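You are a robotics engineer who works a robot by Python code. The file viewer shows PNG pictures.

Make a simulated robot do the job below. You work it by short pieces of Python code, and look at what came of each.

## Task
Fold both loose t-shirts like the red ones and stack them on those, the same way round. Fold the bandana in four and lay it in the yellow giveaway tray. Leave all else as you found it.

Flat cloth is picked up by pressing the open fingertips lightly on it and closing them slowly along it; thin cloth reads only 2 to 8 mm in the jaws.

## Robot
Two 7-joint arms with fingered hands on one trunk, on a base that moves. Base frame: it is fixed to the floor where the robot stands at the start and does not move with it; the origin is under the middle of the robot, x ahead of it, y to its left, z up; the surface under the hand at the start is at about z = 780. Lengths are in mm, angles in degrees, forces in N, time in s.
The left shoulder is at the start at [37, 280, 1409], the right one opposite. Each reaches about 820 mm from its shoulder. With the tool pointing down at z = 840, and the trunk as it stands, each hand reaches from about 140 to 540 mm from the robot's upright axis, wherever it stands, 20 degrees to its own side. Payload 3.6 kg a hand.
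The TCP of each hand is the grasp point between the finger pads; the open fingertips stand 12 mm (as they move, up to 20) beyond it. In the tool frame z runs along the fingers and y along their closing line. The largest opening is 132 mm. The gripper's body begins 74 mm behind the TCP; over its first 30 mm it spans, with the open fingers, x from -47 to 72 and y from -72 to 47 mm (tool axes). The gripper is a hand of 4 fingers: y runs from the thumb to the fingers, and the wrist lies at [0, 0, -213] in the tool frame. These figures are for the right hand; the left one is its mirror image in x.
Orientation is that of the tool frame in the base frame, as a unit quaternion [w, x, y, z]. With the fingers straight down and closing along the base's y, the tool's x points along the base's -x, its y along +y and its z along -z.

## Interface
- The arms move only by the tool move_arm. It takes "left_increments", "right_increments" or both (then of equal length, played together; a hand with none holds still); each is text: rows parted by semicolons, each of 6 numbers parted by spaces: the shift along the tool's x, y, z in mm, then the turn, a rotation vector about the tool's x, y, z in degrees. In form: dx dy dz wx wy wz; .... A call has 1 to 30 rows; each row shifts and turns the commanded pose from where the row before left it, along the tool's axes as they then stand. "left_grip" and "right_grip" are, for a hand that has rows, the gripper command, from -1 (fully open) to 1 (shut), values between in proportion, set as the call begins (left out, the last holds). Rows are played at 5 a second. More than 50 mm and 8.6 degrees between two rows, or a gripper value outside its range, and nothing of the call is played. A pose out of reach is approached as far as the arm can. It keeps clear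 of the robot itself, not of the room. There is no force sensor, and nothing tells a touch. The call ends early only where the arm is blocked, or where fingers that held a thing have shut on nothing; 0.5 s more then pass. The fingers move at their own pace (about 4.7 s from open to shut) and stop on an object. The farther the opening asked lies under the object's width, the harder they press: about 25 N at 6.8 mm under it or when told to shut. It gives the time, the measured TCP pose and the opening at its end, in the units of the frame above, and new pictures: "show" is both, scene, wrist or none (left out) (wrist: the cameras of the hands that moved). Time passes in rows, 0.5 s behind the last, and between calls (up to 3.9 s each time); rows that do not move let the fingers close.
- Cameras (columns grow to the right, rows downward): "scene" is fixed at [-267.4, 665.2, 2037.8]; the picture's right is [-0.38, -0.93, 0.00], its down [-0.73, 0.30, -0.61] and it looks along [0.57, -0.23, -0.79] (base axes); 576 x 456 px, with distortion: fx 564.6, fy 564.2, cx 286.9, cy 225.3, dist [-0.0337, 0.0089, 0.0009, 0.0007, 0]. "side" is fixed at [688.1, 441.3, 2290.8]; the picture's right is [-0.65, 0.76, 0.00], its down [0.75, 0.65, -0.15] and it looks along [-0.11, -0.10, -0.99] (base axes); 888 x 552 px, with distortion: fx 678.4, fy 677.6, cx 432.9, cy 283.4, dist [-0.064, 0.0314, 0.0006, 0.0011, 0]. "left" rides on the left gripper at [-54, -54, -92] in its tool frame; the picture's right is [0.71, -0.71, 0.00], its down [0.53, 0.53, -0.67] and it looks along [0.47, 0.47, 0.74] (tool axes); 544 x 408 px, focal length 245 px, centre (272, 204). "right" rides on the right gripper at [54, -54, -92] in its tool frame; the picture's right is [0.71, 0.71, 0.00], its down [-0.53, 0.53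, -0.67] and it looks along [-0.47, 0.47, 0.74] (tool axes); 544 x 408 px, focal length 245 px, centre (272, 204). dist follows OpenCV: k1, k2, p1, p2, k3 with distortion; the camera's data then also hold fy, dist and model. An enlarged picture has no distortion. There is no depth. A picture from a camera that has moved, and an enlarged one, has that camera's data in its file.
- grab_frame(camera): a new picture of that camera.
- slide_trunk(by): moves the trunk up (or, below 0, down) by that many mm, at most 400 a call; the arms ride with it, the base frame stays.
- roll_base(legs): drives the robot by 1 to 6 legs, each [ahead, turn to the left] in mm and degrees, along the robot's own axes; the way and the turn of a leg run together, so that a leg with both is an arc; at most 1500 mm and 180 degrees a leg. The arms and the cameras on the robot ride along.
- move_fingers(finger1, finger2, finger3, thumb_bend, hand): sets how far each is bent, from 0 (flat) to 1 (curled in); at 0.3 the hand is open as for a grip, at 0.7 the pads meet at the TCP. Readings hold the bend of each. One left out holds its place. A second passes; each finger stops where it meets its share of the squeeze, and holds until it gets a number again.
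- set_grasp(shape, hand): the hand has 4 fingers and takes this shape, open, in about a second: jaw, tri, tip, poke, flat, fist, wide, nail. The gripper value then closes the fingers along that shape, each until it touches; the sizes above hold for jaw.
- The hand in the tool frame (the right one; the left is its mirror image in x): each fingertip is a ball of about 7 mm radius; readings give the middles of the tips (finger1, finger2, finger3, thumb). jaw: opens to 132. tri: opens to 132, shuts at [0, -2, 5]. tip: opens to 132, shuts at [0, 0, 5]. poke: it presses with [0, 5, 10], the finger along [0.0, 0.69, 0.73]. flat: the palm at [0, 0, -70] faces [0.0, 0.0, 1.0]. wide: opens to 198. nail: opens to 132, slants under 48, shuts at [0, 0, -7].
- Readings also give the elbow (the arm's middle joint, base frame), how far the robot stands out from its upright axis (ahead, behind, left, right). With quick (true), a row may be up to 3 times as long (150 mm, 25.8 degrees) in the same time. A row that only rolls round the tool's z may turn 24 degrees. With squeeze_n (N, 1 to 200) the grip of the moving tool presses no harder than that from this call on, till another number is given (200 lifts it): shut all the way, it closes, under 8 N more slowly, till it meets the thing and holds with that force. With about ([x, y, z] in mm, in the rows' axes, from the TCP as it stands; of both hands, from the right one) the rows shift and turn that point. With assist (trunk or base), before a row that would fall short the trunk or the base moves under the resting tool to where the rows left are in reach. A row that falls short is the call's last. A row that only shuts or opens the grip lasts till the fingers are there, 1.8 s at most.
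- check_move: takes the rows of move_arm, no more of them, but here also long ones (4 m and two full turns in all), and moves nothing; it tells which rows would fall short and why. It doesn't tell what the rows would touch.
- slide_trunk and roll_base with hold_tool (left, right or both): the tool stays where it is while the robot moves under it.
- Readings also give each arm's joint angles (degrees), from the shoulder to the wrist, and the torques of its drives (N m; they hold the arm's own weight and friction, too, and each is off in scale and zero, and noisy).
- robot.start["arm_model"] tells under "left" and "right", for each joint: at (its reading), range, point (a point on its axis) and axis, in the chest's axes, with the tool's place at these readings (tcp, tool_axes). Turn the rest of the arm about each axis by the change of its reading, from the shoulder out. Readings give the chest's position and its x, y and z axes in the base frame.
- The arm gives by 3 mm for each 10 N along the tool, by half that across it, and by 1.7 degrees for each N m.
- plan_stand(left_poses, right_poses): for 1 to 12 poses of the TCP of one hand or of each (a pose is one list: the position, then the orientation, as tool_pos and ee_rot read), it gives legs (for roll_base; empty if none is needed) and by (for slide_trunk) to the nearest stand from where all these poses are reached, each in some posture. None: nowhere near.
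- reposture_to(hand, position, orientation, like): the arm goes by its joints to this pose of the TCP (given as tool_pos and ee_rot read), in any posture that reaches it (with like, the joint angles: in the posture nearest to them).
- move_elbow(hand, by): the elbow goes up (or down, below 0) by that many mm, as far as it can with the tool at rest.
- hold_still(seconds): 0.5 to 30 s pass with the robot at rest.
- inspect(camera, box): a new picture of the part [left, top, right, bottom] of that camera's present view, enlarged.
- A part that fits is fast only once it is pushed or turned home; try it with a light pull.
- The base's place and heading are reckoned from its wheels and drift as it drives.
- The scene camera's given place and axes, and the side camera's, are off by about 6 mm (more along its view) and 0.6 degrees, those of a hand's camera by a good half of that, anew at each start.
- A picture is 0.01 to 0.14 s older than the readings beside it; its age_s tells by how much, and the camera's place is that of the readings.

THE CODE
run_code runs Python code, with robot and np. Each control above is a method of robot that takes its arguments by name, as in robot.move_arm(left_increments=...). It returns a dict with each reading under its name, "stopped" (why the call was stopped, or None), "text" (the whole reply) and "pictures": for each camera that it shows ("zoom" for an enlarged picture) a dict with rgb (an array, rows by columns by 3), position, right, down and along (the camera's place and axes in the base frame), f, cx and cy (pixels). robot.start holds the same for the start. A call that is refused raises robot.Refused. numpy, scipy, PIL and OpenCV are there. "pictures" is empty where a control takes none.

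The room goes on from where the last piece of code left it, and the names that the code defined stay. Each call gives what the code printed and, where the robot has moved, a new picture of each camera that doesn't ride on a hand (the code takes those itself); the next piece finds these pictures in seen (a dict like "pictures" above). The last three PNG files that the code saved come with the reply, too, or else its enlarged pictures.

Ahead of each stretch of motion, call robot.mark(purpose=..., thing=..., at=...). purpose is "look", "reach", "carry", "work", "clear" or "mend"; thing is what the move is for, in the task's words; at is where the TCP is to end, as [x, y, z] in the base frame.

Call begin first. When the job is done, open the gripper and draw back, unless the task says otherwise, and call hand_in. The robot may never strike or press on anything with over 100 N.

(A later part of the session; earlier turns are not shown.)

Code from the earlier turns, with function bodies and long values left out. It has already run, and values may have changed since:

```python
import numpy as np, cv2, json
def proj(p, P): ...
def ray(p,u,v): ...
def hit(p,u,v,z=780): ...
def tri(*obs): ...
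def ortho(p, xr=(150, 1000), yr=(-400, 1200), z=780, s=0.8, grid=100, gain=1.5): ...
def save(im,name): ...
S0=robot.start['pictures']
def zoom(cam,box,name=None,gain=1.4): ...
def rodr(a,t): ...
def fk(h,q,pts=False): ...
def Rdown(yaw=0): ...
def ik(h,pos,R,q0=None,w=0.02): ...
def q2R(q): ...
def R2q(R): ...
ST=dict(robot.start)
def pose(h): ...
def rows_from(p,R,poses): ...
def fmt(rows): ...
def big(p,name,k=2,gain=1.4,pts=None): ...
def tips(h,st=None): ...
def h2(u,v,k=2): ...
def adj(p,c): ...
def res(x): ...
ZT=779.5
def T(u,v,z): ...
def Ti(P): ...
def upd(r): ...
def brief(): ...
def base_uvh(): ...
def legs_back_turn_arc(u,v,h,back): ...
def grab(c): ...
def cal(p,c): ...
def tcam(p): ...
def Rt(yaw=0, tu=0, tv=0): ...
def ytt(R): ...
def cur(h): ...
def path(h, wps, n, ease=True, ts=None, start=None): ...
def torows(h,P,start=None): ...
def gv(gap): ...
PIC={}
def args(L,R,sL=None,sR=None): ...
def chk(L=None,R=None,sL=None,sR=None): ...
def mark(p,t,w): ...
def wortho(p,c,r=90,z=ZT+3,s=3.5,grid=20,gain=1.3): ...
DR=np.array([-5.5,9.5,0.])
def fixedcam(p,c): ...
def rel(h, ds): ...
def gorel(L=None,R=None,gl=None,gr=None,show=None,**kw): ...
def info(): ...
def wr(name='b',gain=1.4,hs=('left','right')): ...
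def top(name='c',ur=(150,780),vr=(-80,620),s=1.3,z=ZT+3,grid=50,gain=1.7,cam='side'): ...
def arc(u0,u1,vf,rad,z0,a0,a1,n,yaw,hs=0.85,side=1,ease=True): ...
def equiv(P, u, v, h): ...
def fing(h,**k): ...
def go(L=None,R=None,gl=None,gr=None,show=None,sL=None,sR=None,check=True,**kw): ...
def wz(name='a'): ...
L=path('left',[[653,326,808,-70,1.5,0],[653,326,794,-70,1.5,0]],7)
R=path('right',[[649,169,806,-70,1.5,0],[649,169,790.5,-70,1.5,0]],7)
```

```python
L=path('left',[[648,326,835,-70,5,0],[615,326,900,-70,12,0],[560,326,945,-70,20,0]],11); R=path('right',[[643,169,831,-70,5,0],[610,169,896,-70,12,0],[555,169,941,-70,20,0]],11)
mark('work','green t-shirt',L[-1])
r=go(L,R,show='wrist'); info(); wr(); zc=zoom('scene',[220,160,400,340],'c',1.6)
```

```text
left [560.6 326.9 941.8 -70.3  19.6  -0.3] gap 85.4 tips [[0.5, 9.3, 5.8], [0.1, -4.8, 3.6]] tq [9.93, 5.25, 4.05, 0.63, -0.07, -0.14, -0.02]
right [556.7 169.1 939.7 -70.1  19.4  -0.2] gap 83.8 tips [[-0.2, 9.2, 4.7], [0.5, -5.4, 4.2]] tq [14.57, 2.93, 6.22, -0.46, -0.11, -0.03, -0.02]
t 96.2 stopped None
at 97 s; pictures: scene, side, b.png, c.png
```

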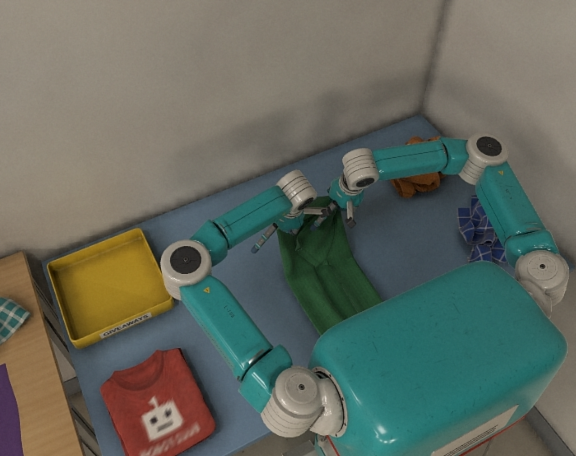

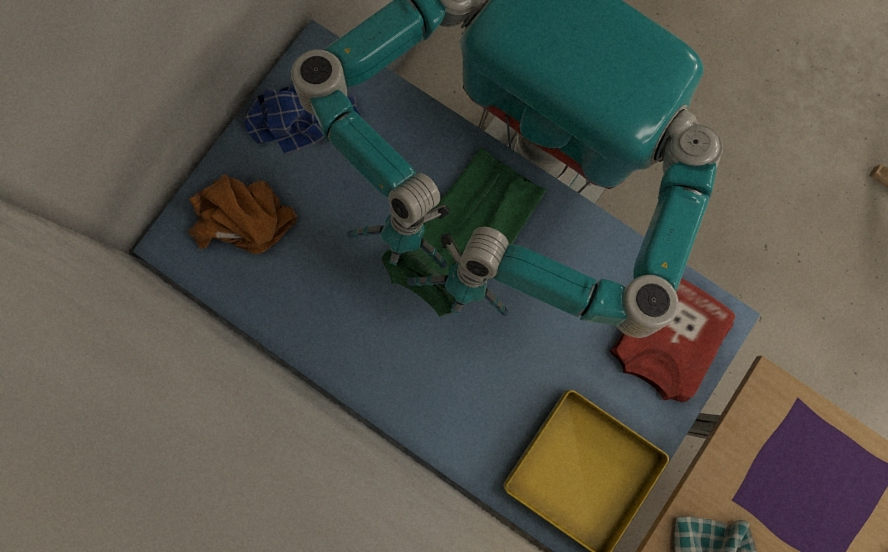

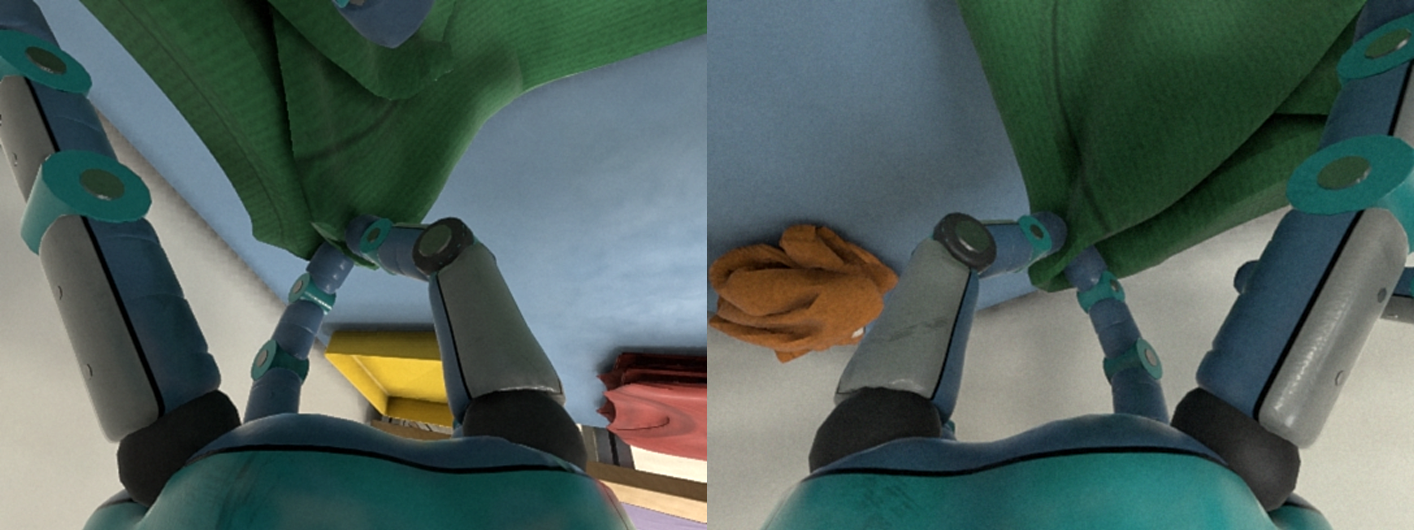

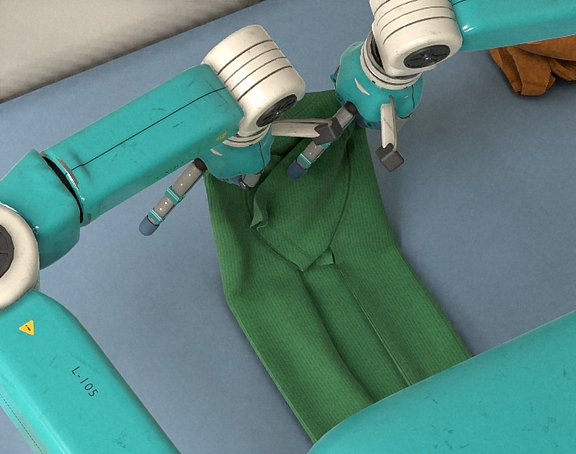

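```python
print(hit(fixedcam(zc,'scene'),226,300,785))
mark('work','green t-shirt',[375,326,942])
r=upd(robot.roll_base(legs=[[-185,0]])); brief(); print({k:r[k] for k in r if k not in robot.start})
PIC['left']=grab('left'); PIC['right']=grab('right'); wr(); _=top()
```

```text
[507.97 352.01 785.  ]
left uvz [371.7 326.3 941.8] zaxis [ 0.33 -0.01 -0.94] yaw -69.3 gap 85.4 q [96.8, 39.2, -74.2, 98.0, -100.1, 85.6, -80.8] elbow [ 216.  604. 1141.]
right uvz [367.3 168.8 939.5] zaxis [ 0.33 -0.   -0.94] yaw -69.0 gap 83.8 q [91.1, 39.6, -67.4, 100.2, 75.9, -91.4, 58.6] elbow [ 216. -107. 1115.]
t 98.5 base uv [-139.5  255.7] h -0.1 chest [-126.  254. 1072.] bow 3.6 stopped None
{}
at 100 s; pictures: scene, side, b.png, c.png
```

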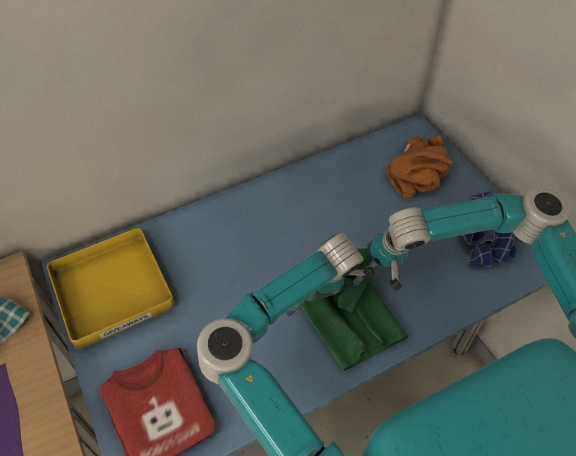

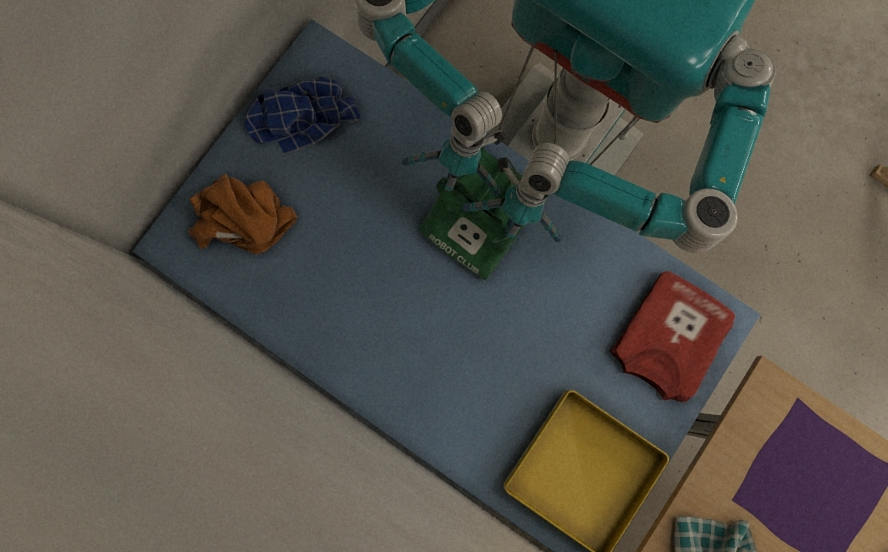

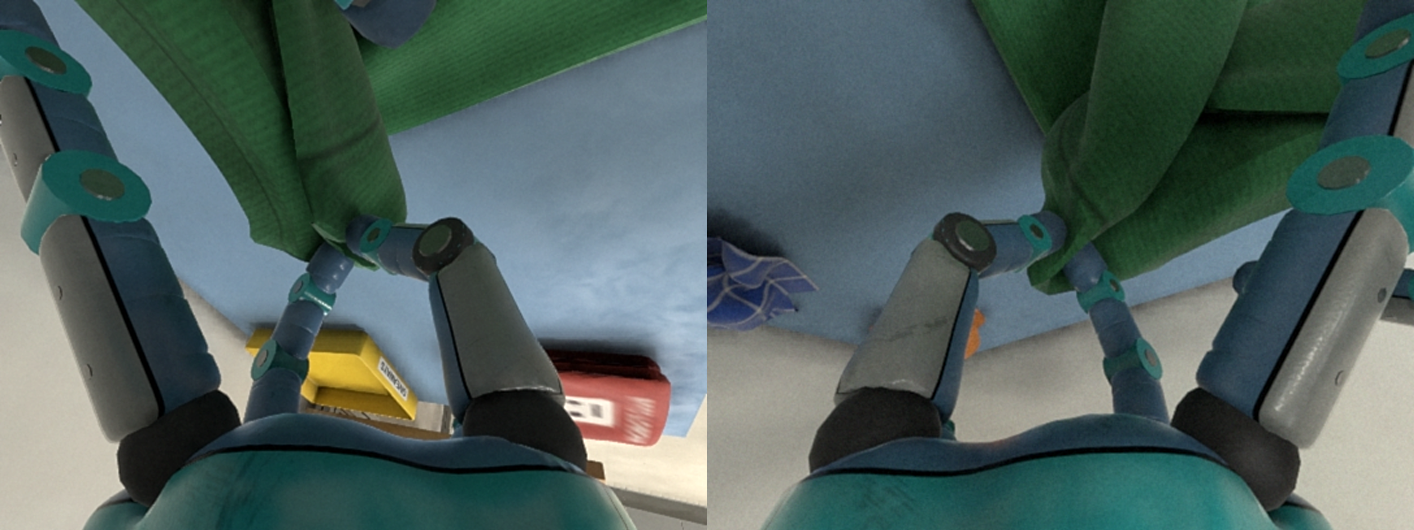

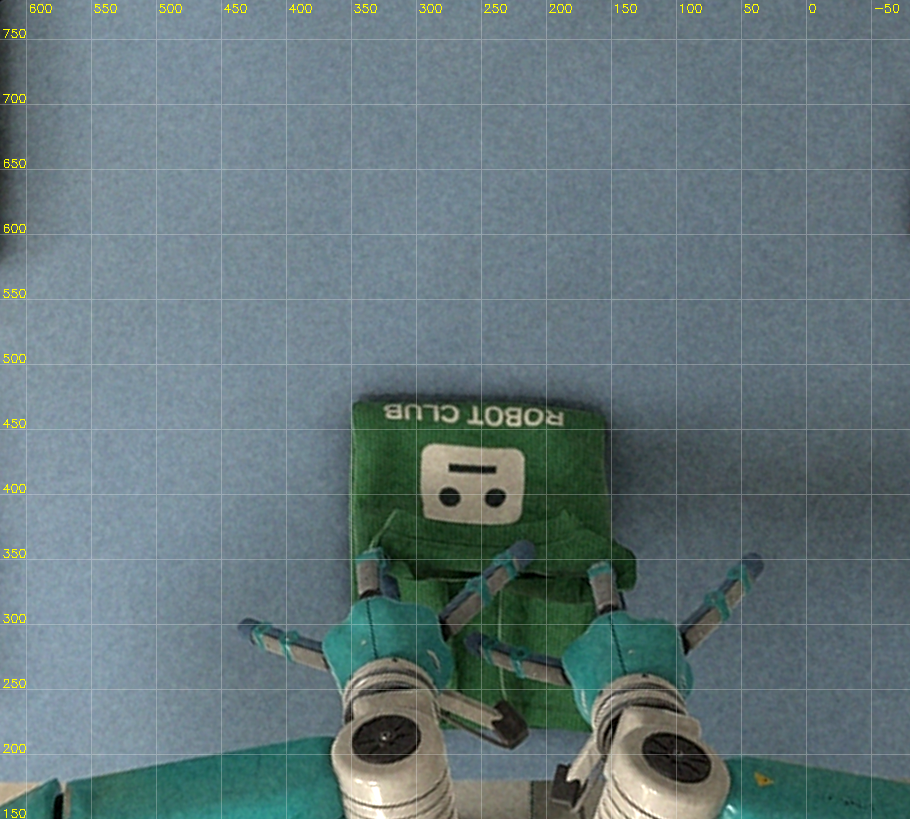

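```python
zc=zoom('scene',[285,245,425,375],'a',1.7)
PIC['left']=grab('left'); PIC['right']=grab('right')
_=top('c',ur=(180,520),vr=(100,420),s=2.5,grid=20)
```

```text
at 100 s; pictures: a.png, c.png
```

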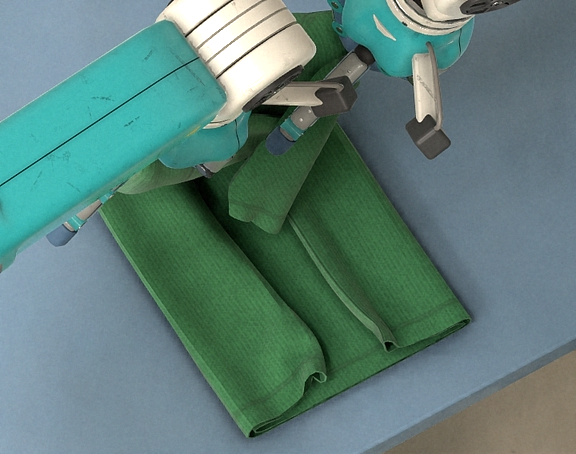

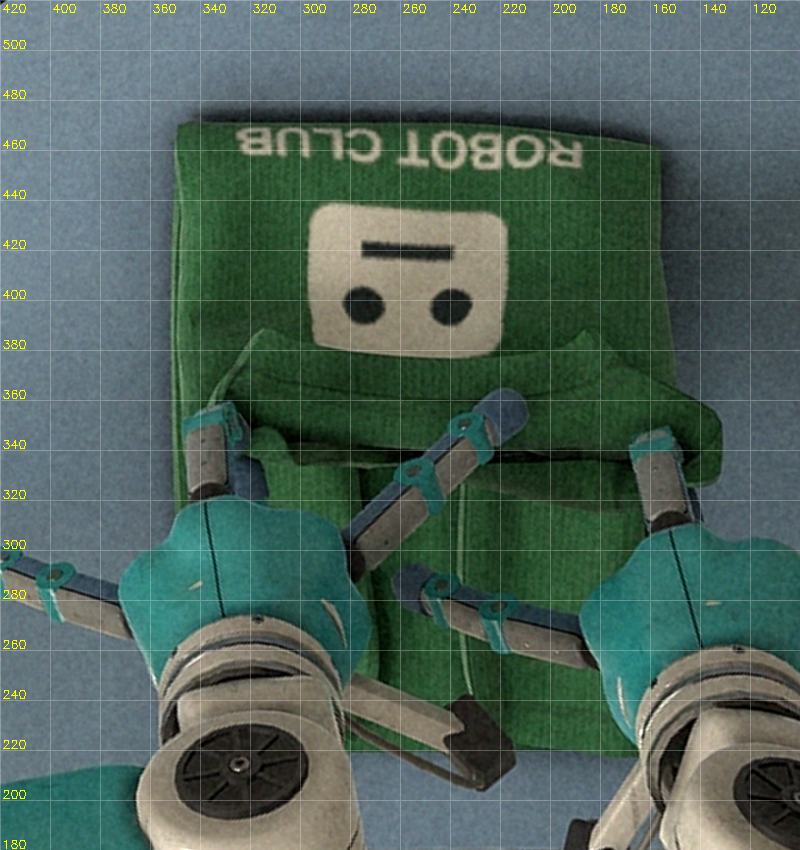

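```python
L=path('left',[[330,326,905,-70,35,0],[298,326,860,-70,48,0],[286,326,833,-70,54,0]],11); R=path('right',[[327,170,902,-70,35,0],[297,171,857,-70,48,0],[285,171,830,-70,54,0]],11)
mark('work','green t-shirt',L[-1])
r=go(L,R,show='wrist'); info(); wr(); _=top('c',ur=(160,520),vr=(80,440),s=2.3,grid=20)
```

```text
left [286.  325.5 832.8 -69.7  53.9   0. ] gap 85.4 tips [[0.5, 9.3, 5.8], [0.1, -4.8, 3.6]] tq [7.23, 5.41, 3.44, 2.17, -0.2, 0.04, -0.13]
right [285.  170.9 829.2 -70.1  53.7   0.2] gap 83.8 tips [[-0.2, 9.2, 4.7], [0.5, -5.4, 4.2]] tq [11.47, 1.49, 5.05, 2.1, -0.73, -0.38, 0.1]
t 102.2 stopped None
at 104 s; pictures: scene, side, b.png, c.png
```

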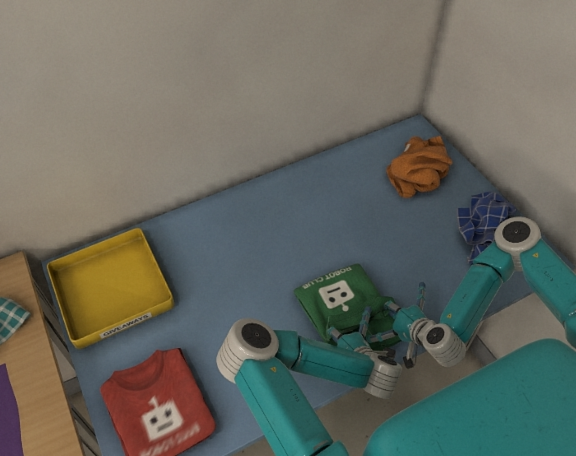

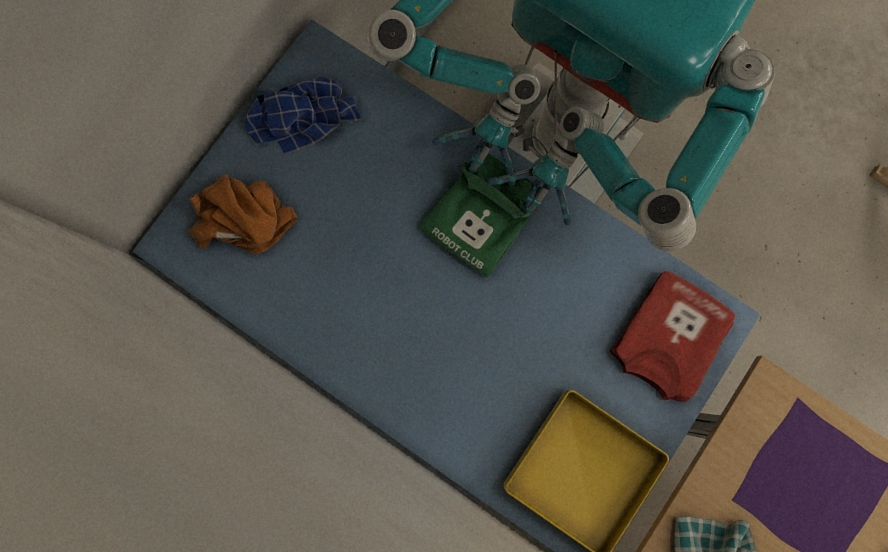

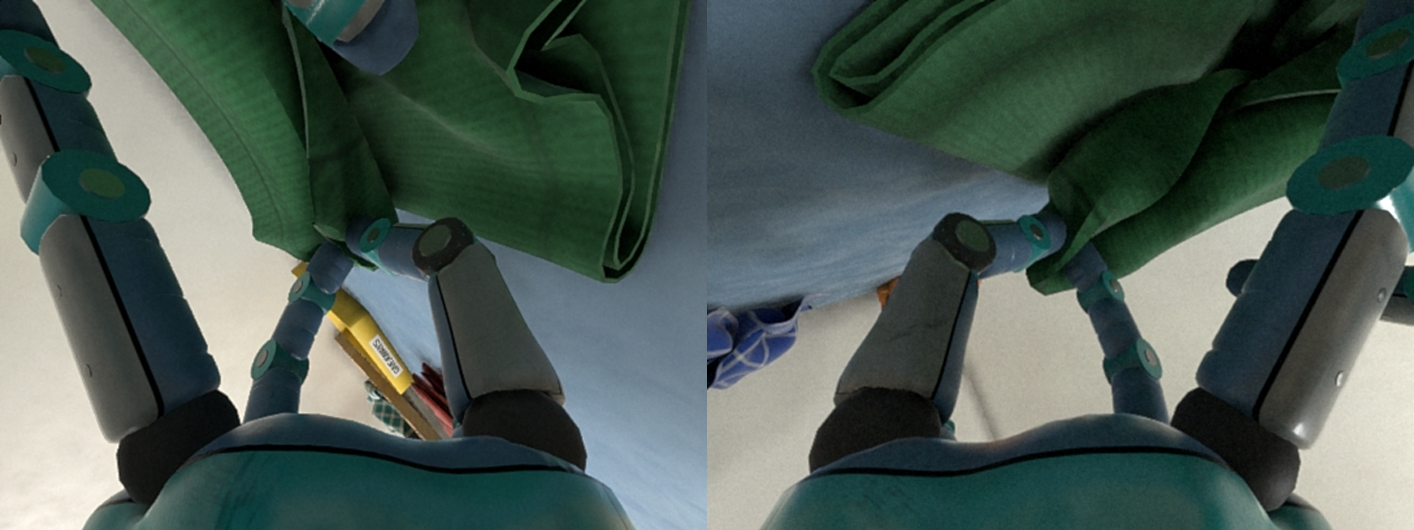

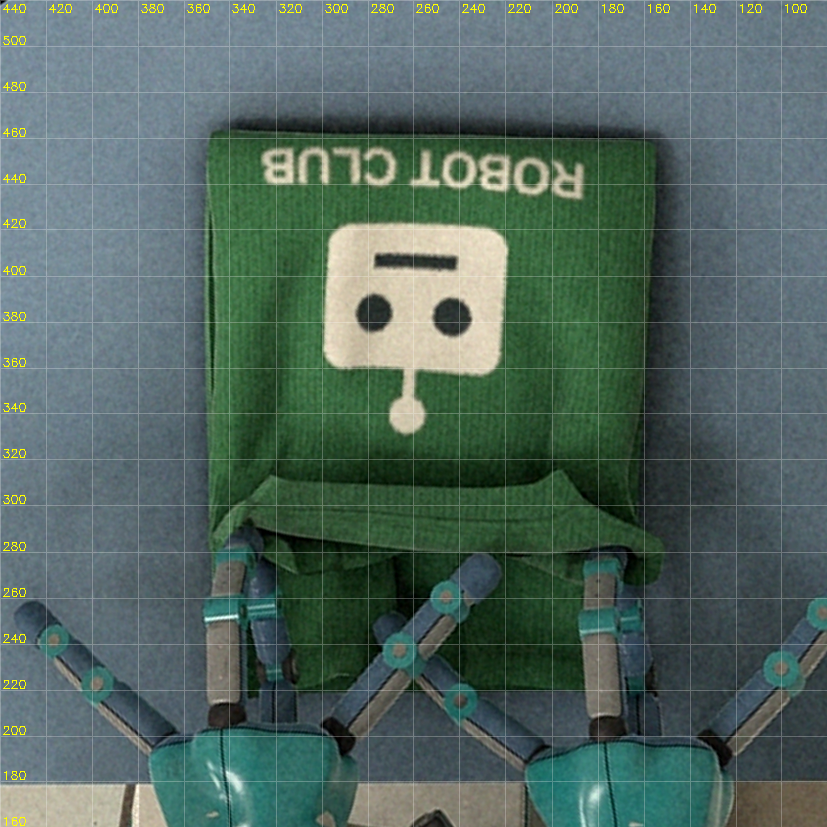

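```python
mark('clear','green t-shirt',[250,400,900])
fing('left',finger2=0.56,thumb_bend=0.68); fing('right',finger2=0.56,thumb_bend=0.68)
L=path('left',[[258,326,830,-70,48,0],[228,335,850,-70,35,0],[260,450,910,-70,0,0]],14,ts=[0.25,0.5,1]); R=path('right',[[257,171,827,-70,48,0],[227,162,847,-70,35,0],[290,60,910,-70,0,0]],14,ts=[0.25,0.5,1])
r=go(L,R,show='wrist'); info(); wr(); _=top('c',ur=(160,520),vr=(80,440),s=2.3,grid=20); zc=zoom('scene',[285,245,425,375],'a',1.7)
```

```text
left [0.0, 0.56, 0.0, 0.67] [[-98.5, 0.0, -11.8], [0.7, 28.8, 5.6], [97.8, -0.2, -11.8], [-0.4, -10.5, 5.2]]
right [0.04, 0.57, 0.01, 0.67] [[98.0, 0.4, -10.8], [-0.3, 29.5, 4.7], [-98.3, -0.5, -10.5], [0.1, -9.7, 5.6]]
left [259.9 450.  910.1 -70.2   0.1   0.1] gap 86.1 tips [[0.1, 30.5, 5.3], [-0.4, -10.5, 5.2]] tq [7.16, 4.42, 4.05, 0.17, 0.03, -0.2, -0.13]
right [289.2  59.5 910.9 -69.8   0.2  -0.1] gap 84.5 tips [[0.5, 30.5, 5.1], [0.1, -9.7, 5.6]] tq [12.39, 3.52, 5.77, 0.07, 0.02, 0.02, 0.01]
t 110.4 stopped None
at 110 s; pictures: scene, side, b.png, c.png, a.png
```

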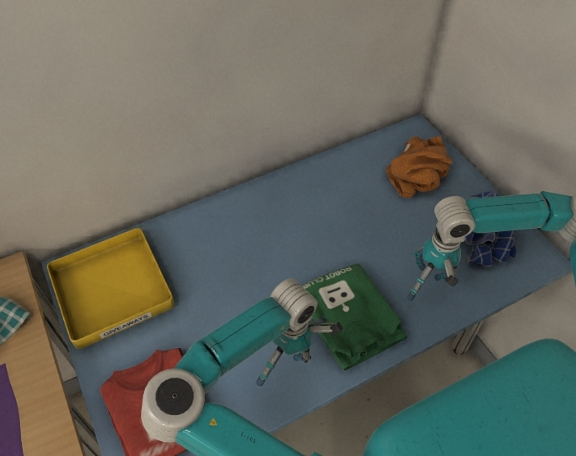

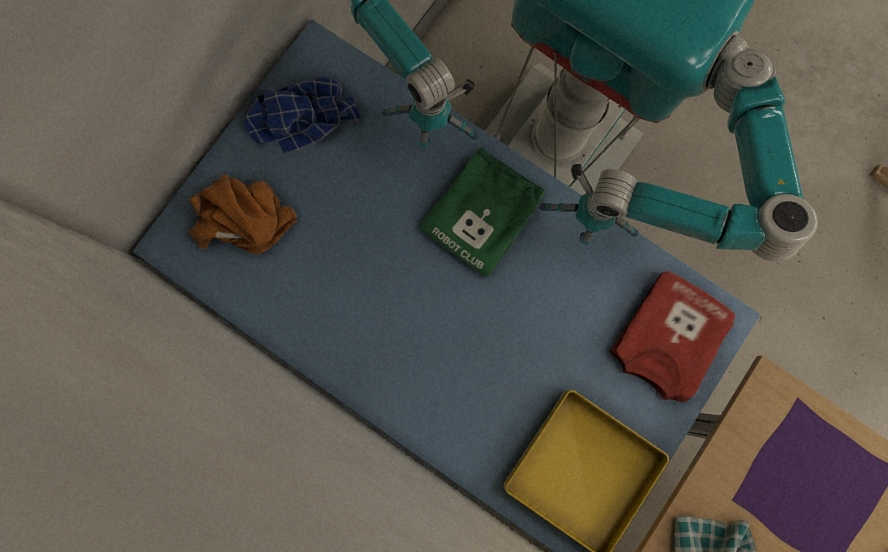

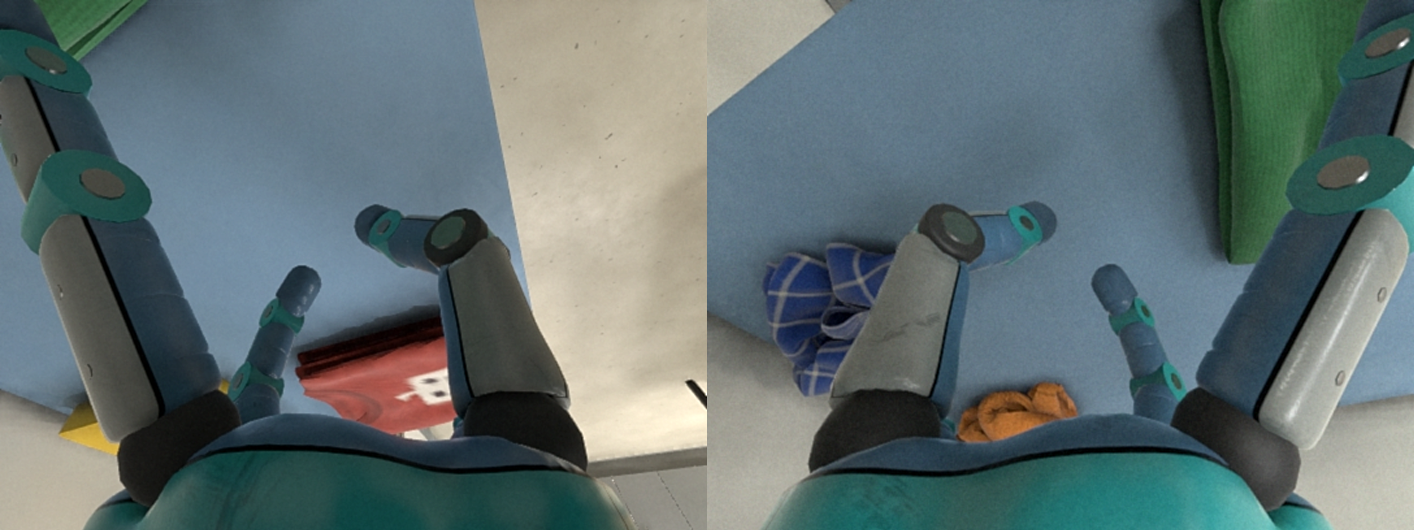

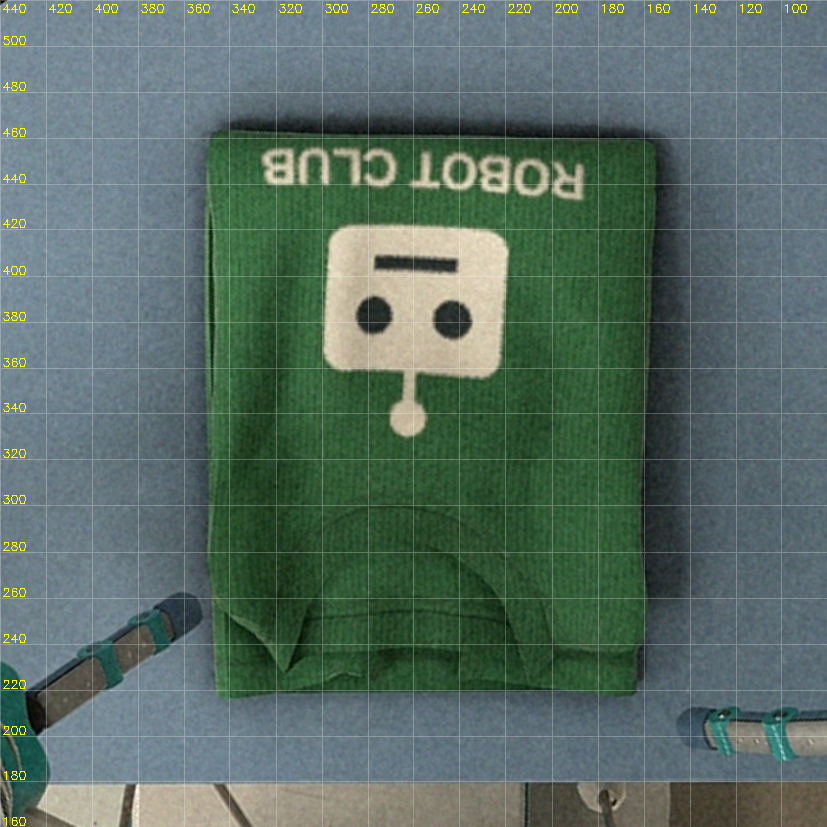

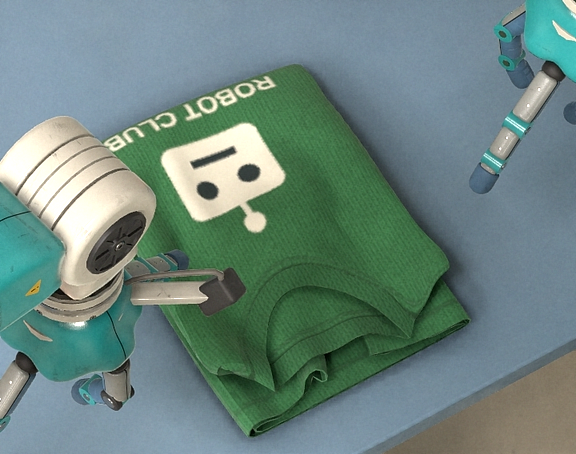

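```python
def orthoray(uv,z=ZT+3,cam='side'):
    p=fixedcam(S0[cam],cam); px=proj(p,np.array([uv[0],uv[1],z],float)); return (p,px[0],px[1])
zcT=fixedcam(zc,'scene')
for n,a,b in [('eyeL',(383,277),(207,190)),('eyeR',(381,244),(247,173)),('dot',(338,263),(254,221)),('neckL',(227,316),(274,392)),('shL',(254,345),(217,375)),('hemL',(217,345),(250,436))]:
    print(n,tri(orthoray(a),(zcT,*b)))
mark('reach','green t-shirt',[342,255,830])
fing('left',finger1=0.19,finger2=0.19,finger3=0.19,thumb_bend=0.19)
L=path('left',[[310,320,890,-55,0,0],[342,255,825,-45,0,0]],13); R=path('right',[[310,20,915,-30,0,0]],13)
r=go(L,R,show='wrist'); info(); print(ST['left_fingertips']); wr(); print(r["left joints allow a turn about the tool's z of"])
```

```text
eyeL (array([388.41, 280.13, 804.14]), [1.607168267111118, 1.6071682671111291])
eyeR (array([386.73, 247.74, 805.3 ]), [1.6361118511584094, 1.6361118511584505])
dot (array([346.53, 266.91, 814.07]), [1.353363085028549, 1.3533630850286082])
neckL (array([233.58, 317.96, 801.48]), [1.0968627761964416, 1.0968627761964478])
shL (array([260.99, 346.59, 804.02]), [1.012448859231817, 1.0124488592318293])
hemL (array([218.87, 345.39, 788.24]), [0.2168052875748009, 0.21680528757479084])
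left [0.12, 0.3, 0.19, 0.32] [[-90.1, 0.3, -4.4], [0.2, 73.5, 3.3], [84.2, 0.1, -0.5], [-0.4, -76.9, 2.2]]
left [341.6 255.2 825.  -44.7  -0.    0. ] gap 103.7 tips [[0.6, 84.4, 0.3], [0.3, -83.7, -1.1]] tq [10.12, 6.2, 3.75, 0.8, 0.02, -0.21, -0.09]
right [310.7  20.  915.9 -30.2  -0.1   0. ] gap 84.5 tips [[0.5, 30.5, 5.1], [0.1, -9.7, 5.6]] tq [12.35, 3.56, 6.2, 0.13, 0.1, 0.01, 0.12]
t 114.9 stopped None
[[-84.5, -0.4, -0.1], [0.6, 84.4, 0.3], [84.2, 0.1, -0.5], [0.3, -83.7, -1.1]]
[110.0, -240.0]
at 115 s; pictures: scene, side, b.png
```

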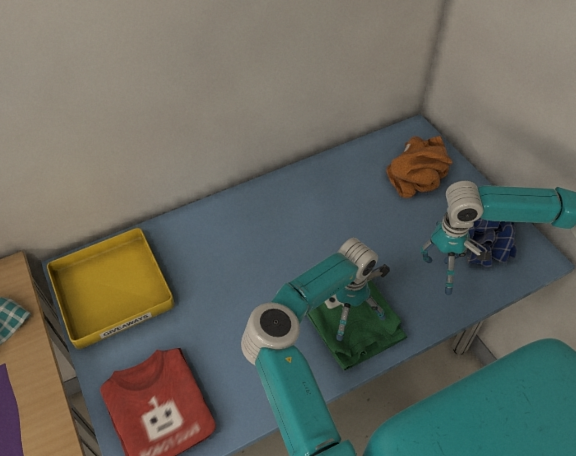

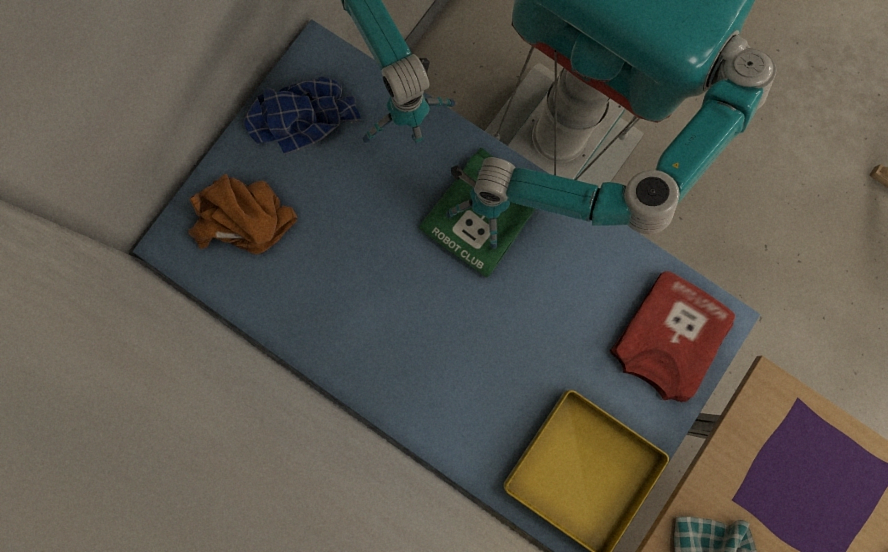

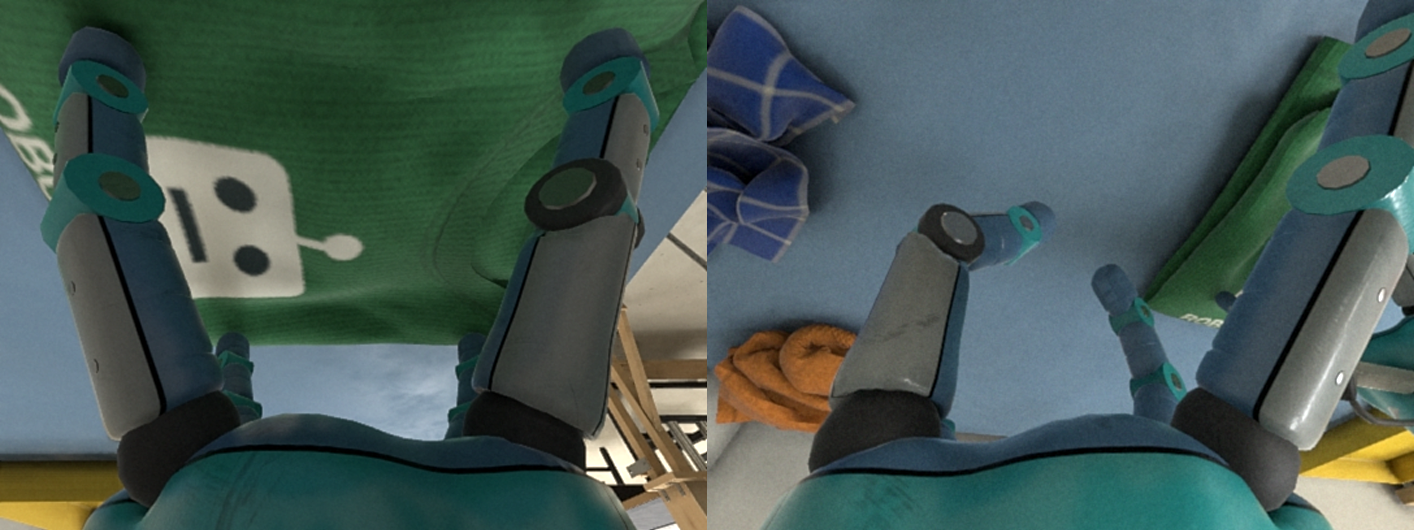

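```python
L=path('left',[[342,255,793.5]],7)
mark('work','green t-shirt',L[-1])
r=go(L,None,show='wrist'); info(); print(ST['left_fingertips']); wr(hs=('left',)); _=top('c',ur=(160,520),vr=(80,440),s=2.3,grid=20)
```

```text
left [342.3 255.  796.2 -44.7   0.3  -0.1] gap 104.2 tips [[0.4, 85.1, -0.9], [0.3, -83.7, -1.1]] tq [7.18, 3.97, 2.18, 0.92, 0.03, -0.26, -0.18]
right [309.9  20.1 915.7 -30.3  -0.1   0. ] gap 84.5 tips [[0.5, 30.5, 5.1], [0.1, -9.7, 5.6]] tq [12.73, 3.28, 6.09, -0.04, 0.09, 0.02, 0.04]
t 116.7 stopped None
[[-84.2, -0.2, -1.4], [0.4, 85.1, -0.9], [84.2, 0.1, -0.5], [0.3, -83.7, -1.1]]
at 117 s; pictures: scene, side, b.png, c.png
```

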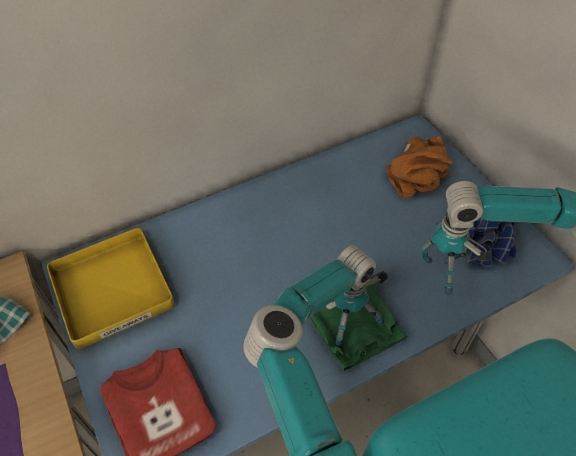

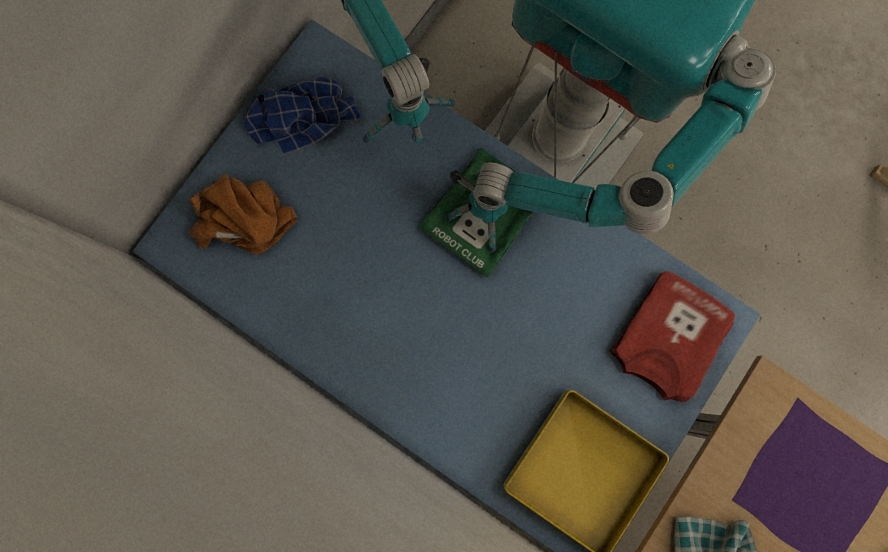

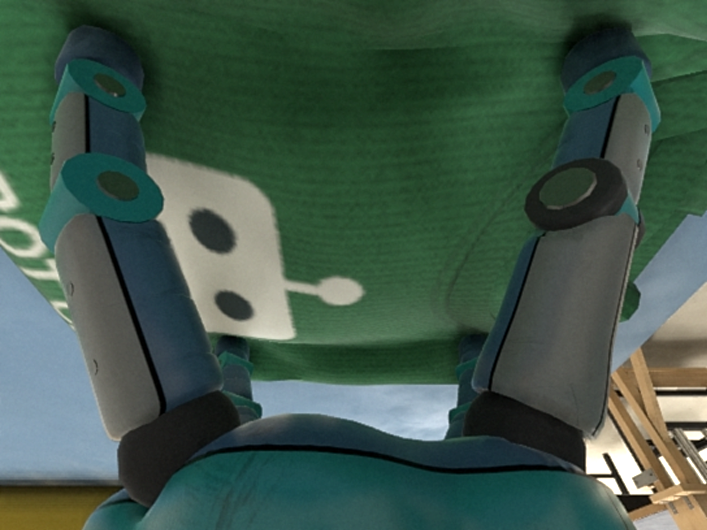

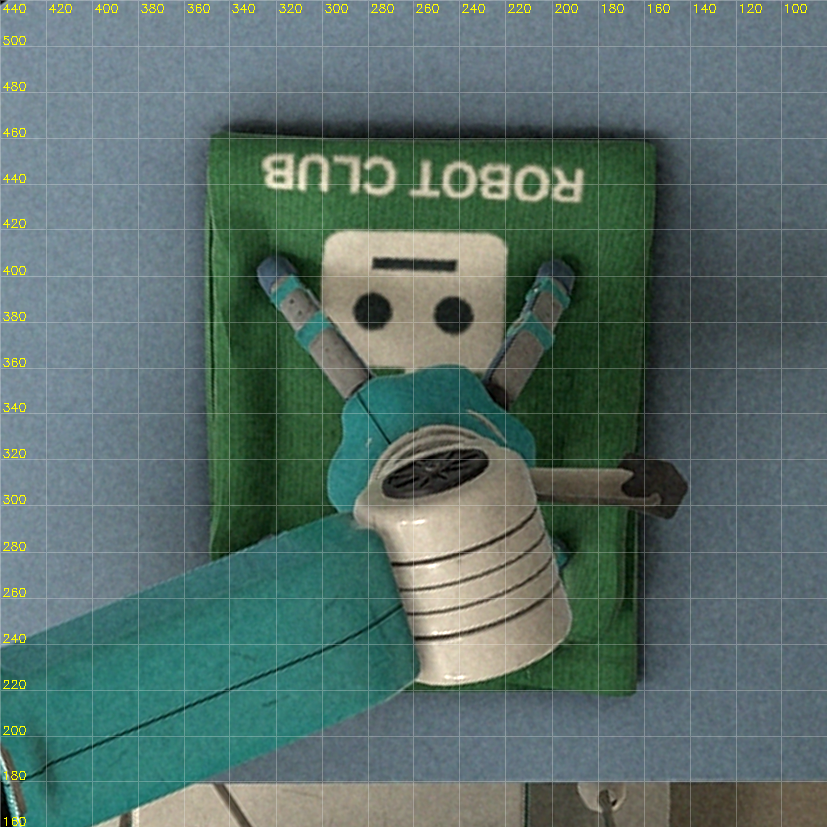

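```python
s0=[342,255,793.5,-45,0,0]
L=path('left',[[350,258,793.5,-15,0,0]],7,start=s0)
mark('work','green t-shirt',L[-1])
r=go(L,None,sL=s0,show='wrist'); info(); wr(hs=('left',)); _=top('c',ur=(160,520),vr=(80,440),s=2.3,grid=20)
```

```text
left [350.3 257.4 796.1 -15.6   0.1  -0.1] gap 105.0 tips [[0.4, 85.1, -0.9], [0.6, -85.1, -0.7]] tq [7.97, 5.59, 2.57, 0.77, 0.08, -0.18, 0.2]
right [310.   20.  915.6 -30.3  -0.1   0. ] gap 84.5 tips [[0.5, 30.5, 5.1], [0.1, -9.7, 5.6]] tq [12.75, 3.35, 5.99, -0.03, 0.1, 0.0, 0.05]
t 118.7 stopped None
at 120 s; pictures: scene, side, b.png, c.png
```

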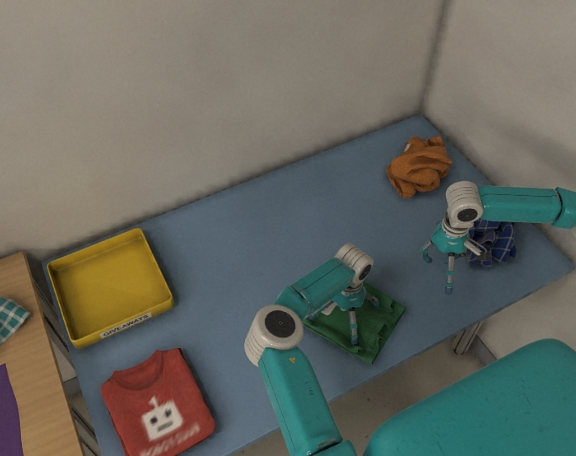

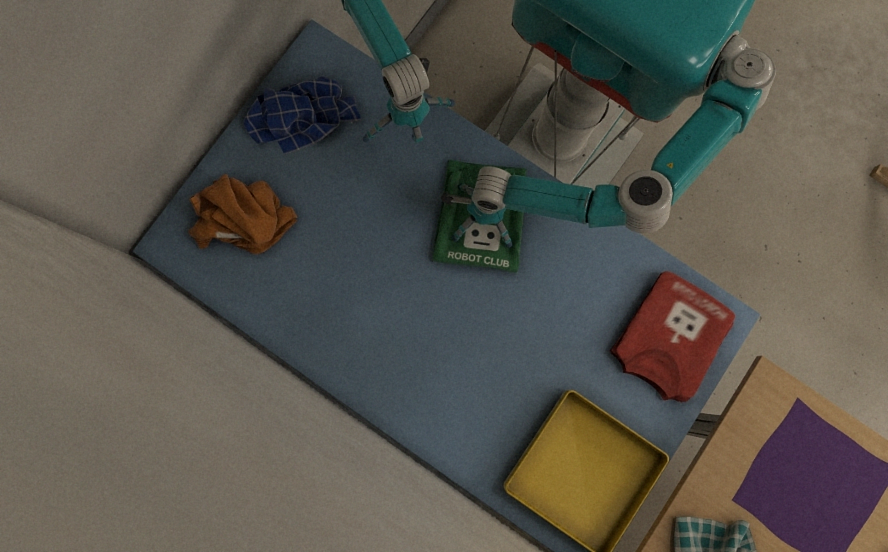

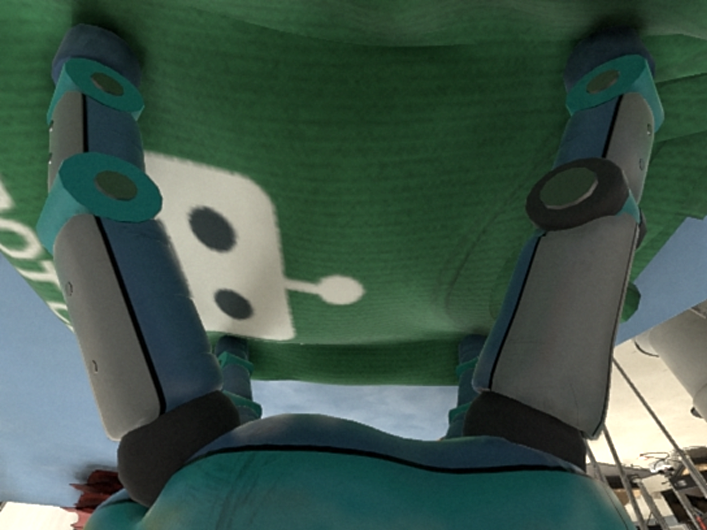

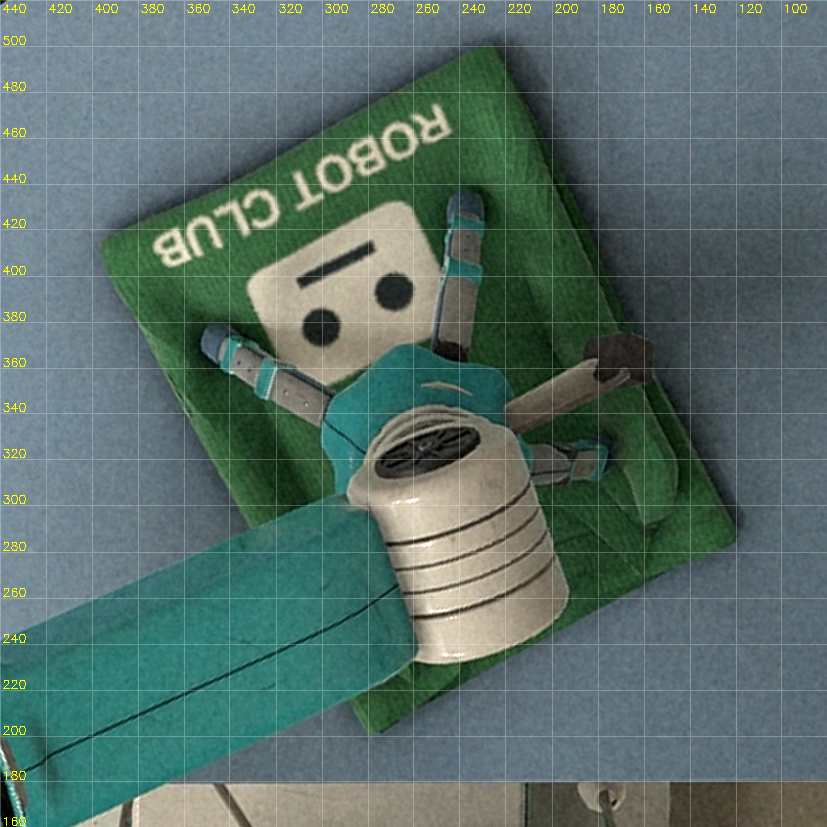

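```python
s0=[350,258,793.5,-15,0,0]
L=path('left',[[362,310,793.5,45,0,0],[368,410,793.5,110,0,0],[368,500,793.5,136.5,0,0]],28,start=s0,ts=[0.36,0.74,1])
mark('carry','green t-shirt',L[-1])
r=go(L,None,sL=s0,show='wrist'); info(); wr(hs=('left',)); _=top('c',ur=(160,620),vr=(340,920),s=1.8,grid=20)
```

```text
Traceback (most recent call last):
  File "code50", line 5, in <module>
    r=go(L,None,sL=s0,show='wrist'); info(); wr(hs=('left',)); _=top('c',ur=(160,620),vr=(340,920),s=1.8,grid=20)
  File "code30", line 9, in go
    r=upd(robot.move_arm(**a,**kw)); PIC.update(r['pictures'])
          ~~~~~~~~~~~~~~^^^^^^^^^^
Refused: row 14 steps farther than a row can; nothing moved
at 121 s; pictures: scene, side
```

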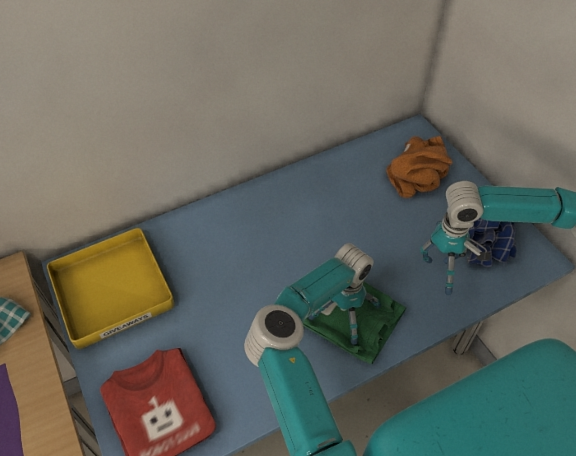

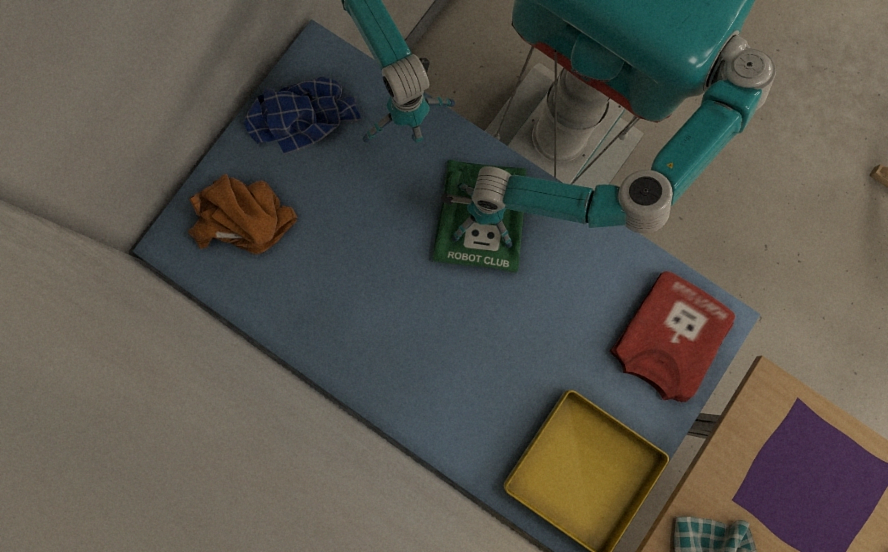

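```python
def steps(h,P,s=None):
    a=np.array(torows(h,P,s)); return np.linalg.norm(a[:,:3],axis=1).max().round(1),np.linalg.norm(a[:,3:],axis=1).max().round(1)
L=path('left',[[362,310,793.5,42,0,0],[368,410,793.5,100,0,0],[368,500,793.5,136.5,0,0]],30,start=s0,ts=[0.37,0.75,1]); print(steps('left',L,s0))
r=go(L,None,sL=s0,show='wrist'); info(); wr(hs=('left',)); _=top('c',ur=(160,620),vr=(340,920),s=1.8,grid=20)
```

```text
(np.float64(12.4), np.float64(6.7))
left [368.3 498.6 796.1 136.3   0.2   0.1] gap 104.2 tips [[0.3, 85.6, -0.8], [0.5, -83.8, -1.1]] tq [7.38, 6.03, 2.06, 0.79, -0.17, 0.11, -0.04]
right [309.7  20.2 915.3 -30.3  -0.1   0. ] gap 84.6 tips [[0.5, 30.5, 5.1], [0.1, -9.7, 5.6]] tq [12.87, 3.27, 6.28, -0.17, 0.12, -0.03, 0.06]
t 131.6 stopped None
at 133 s; pictures: scene, side, b.png, c.png
```

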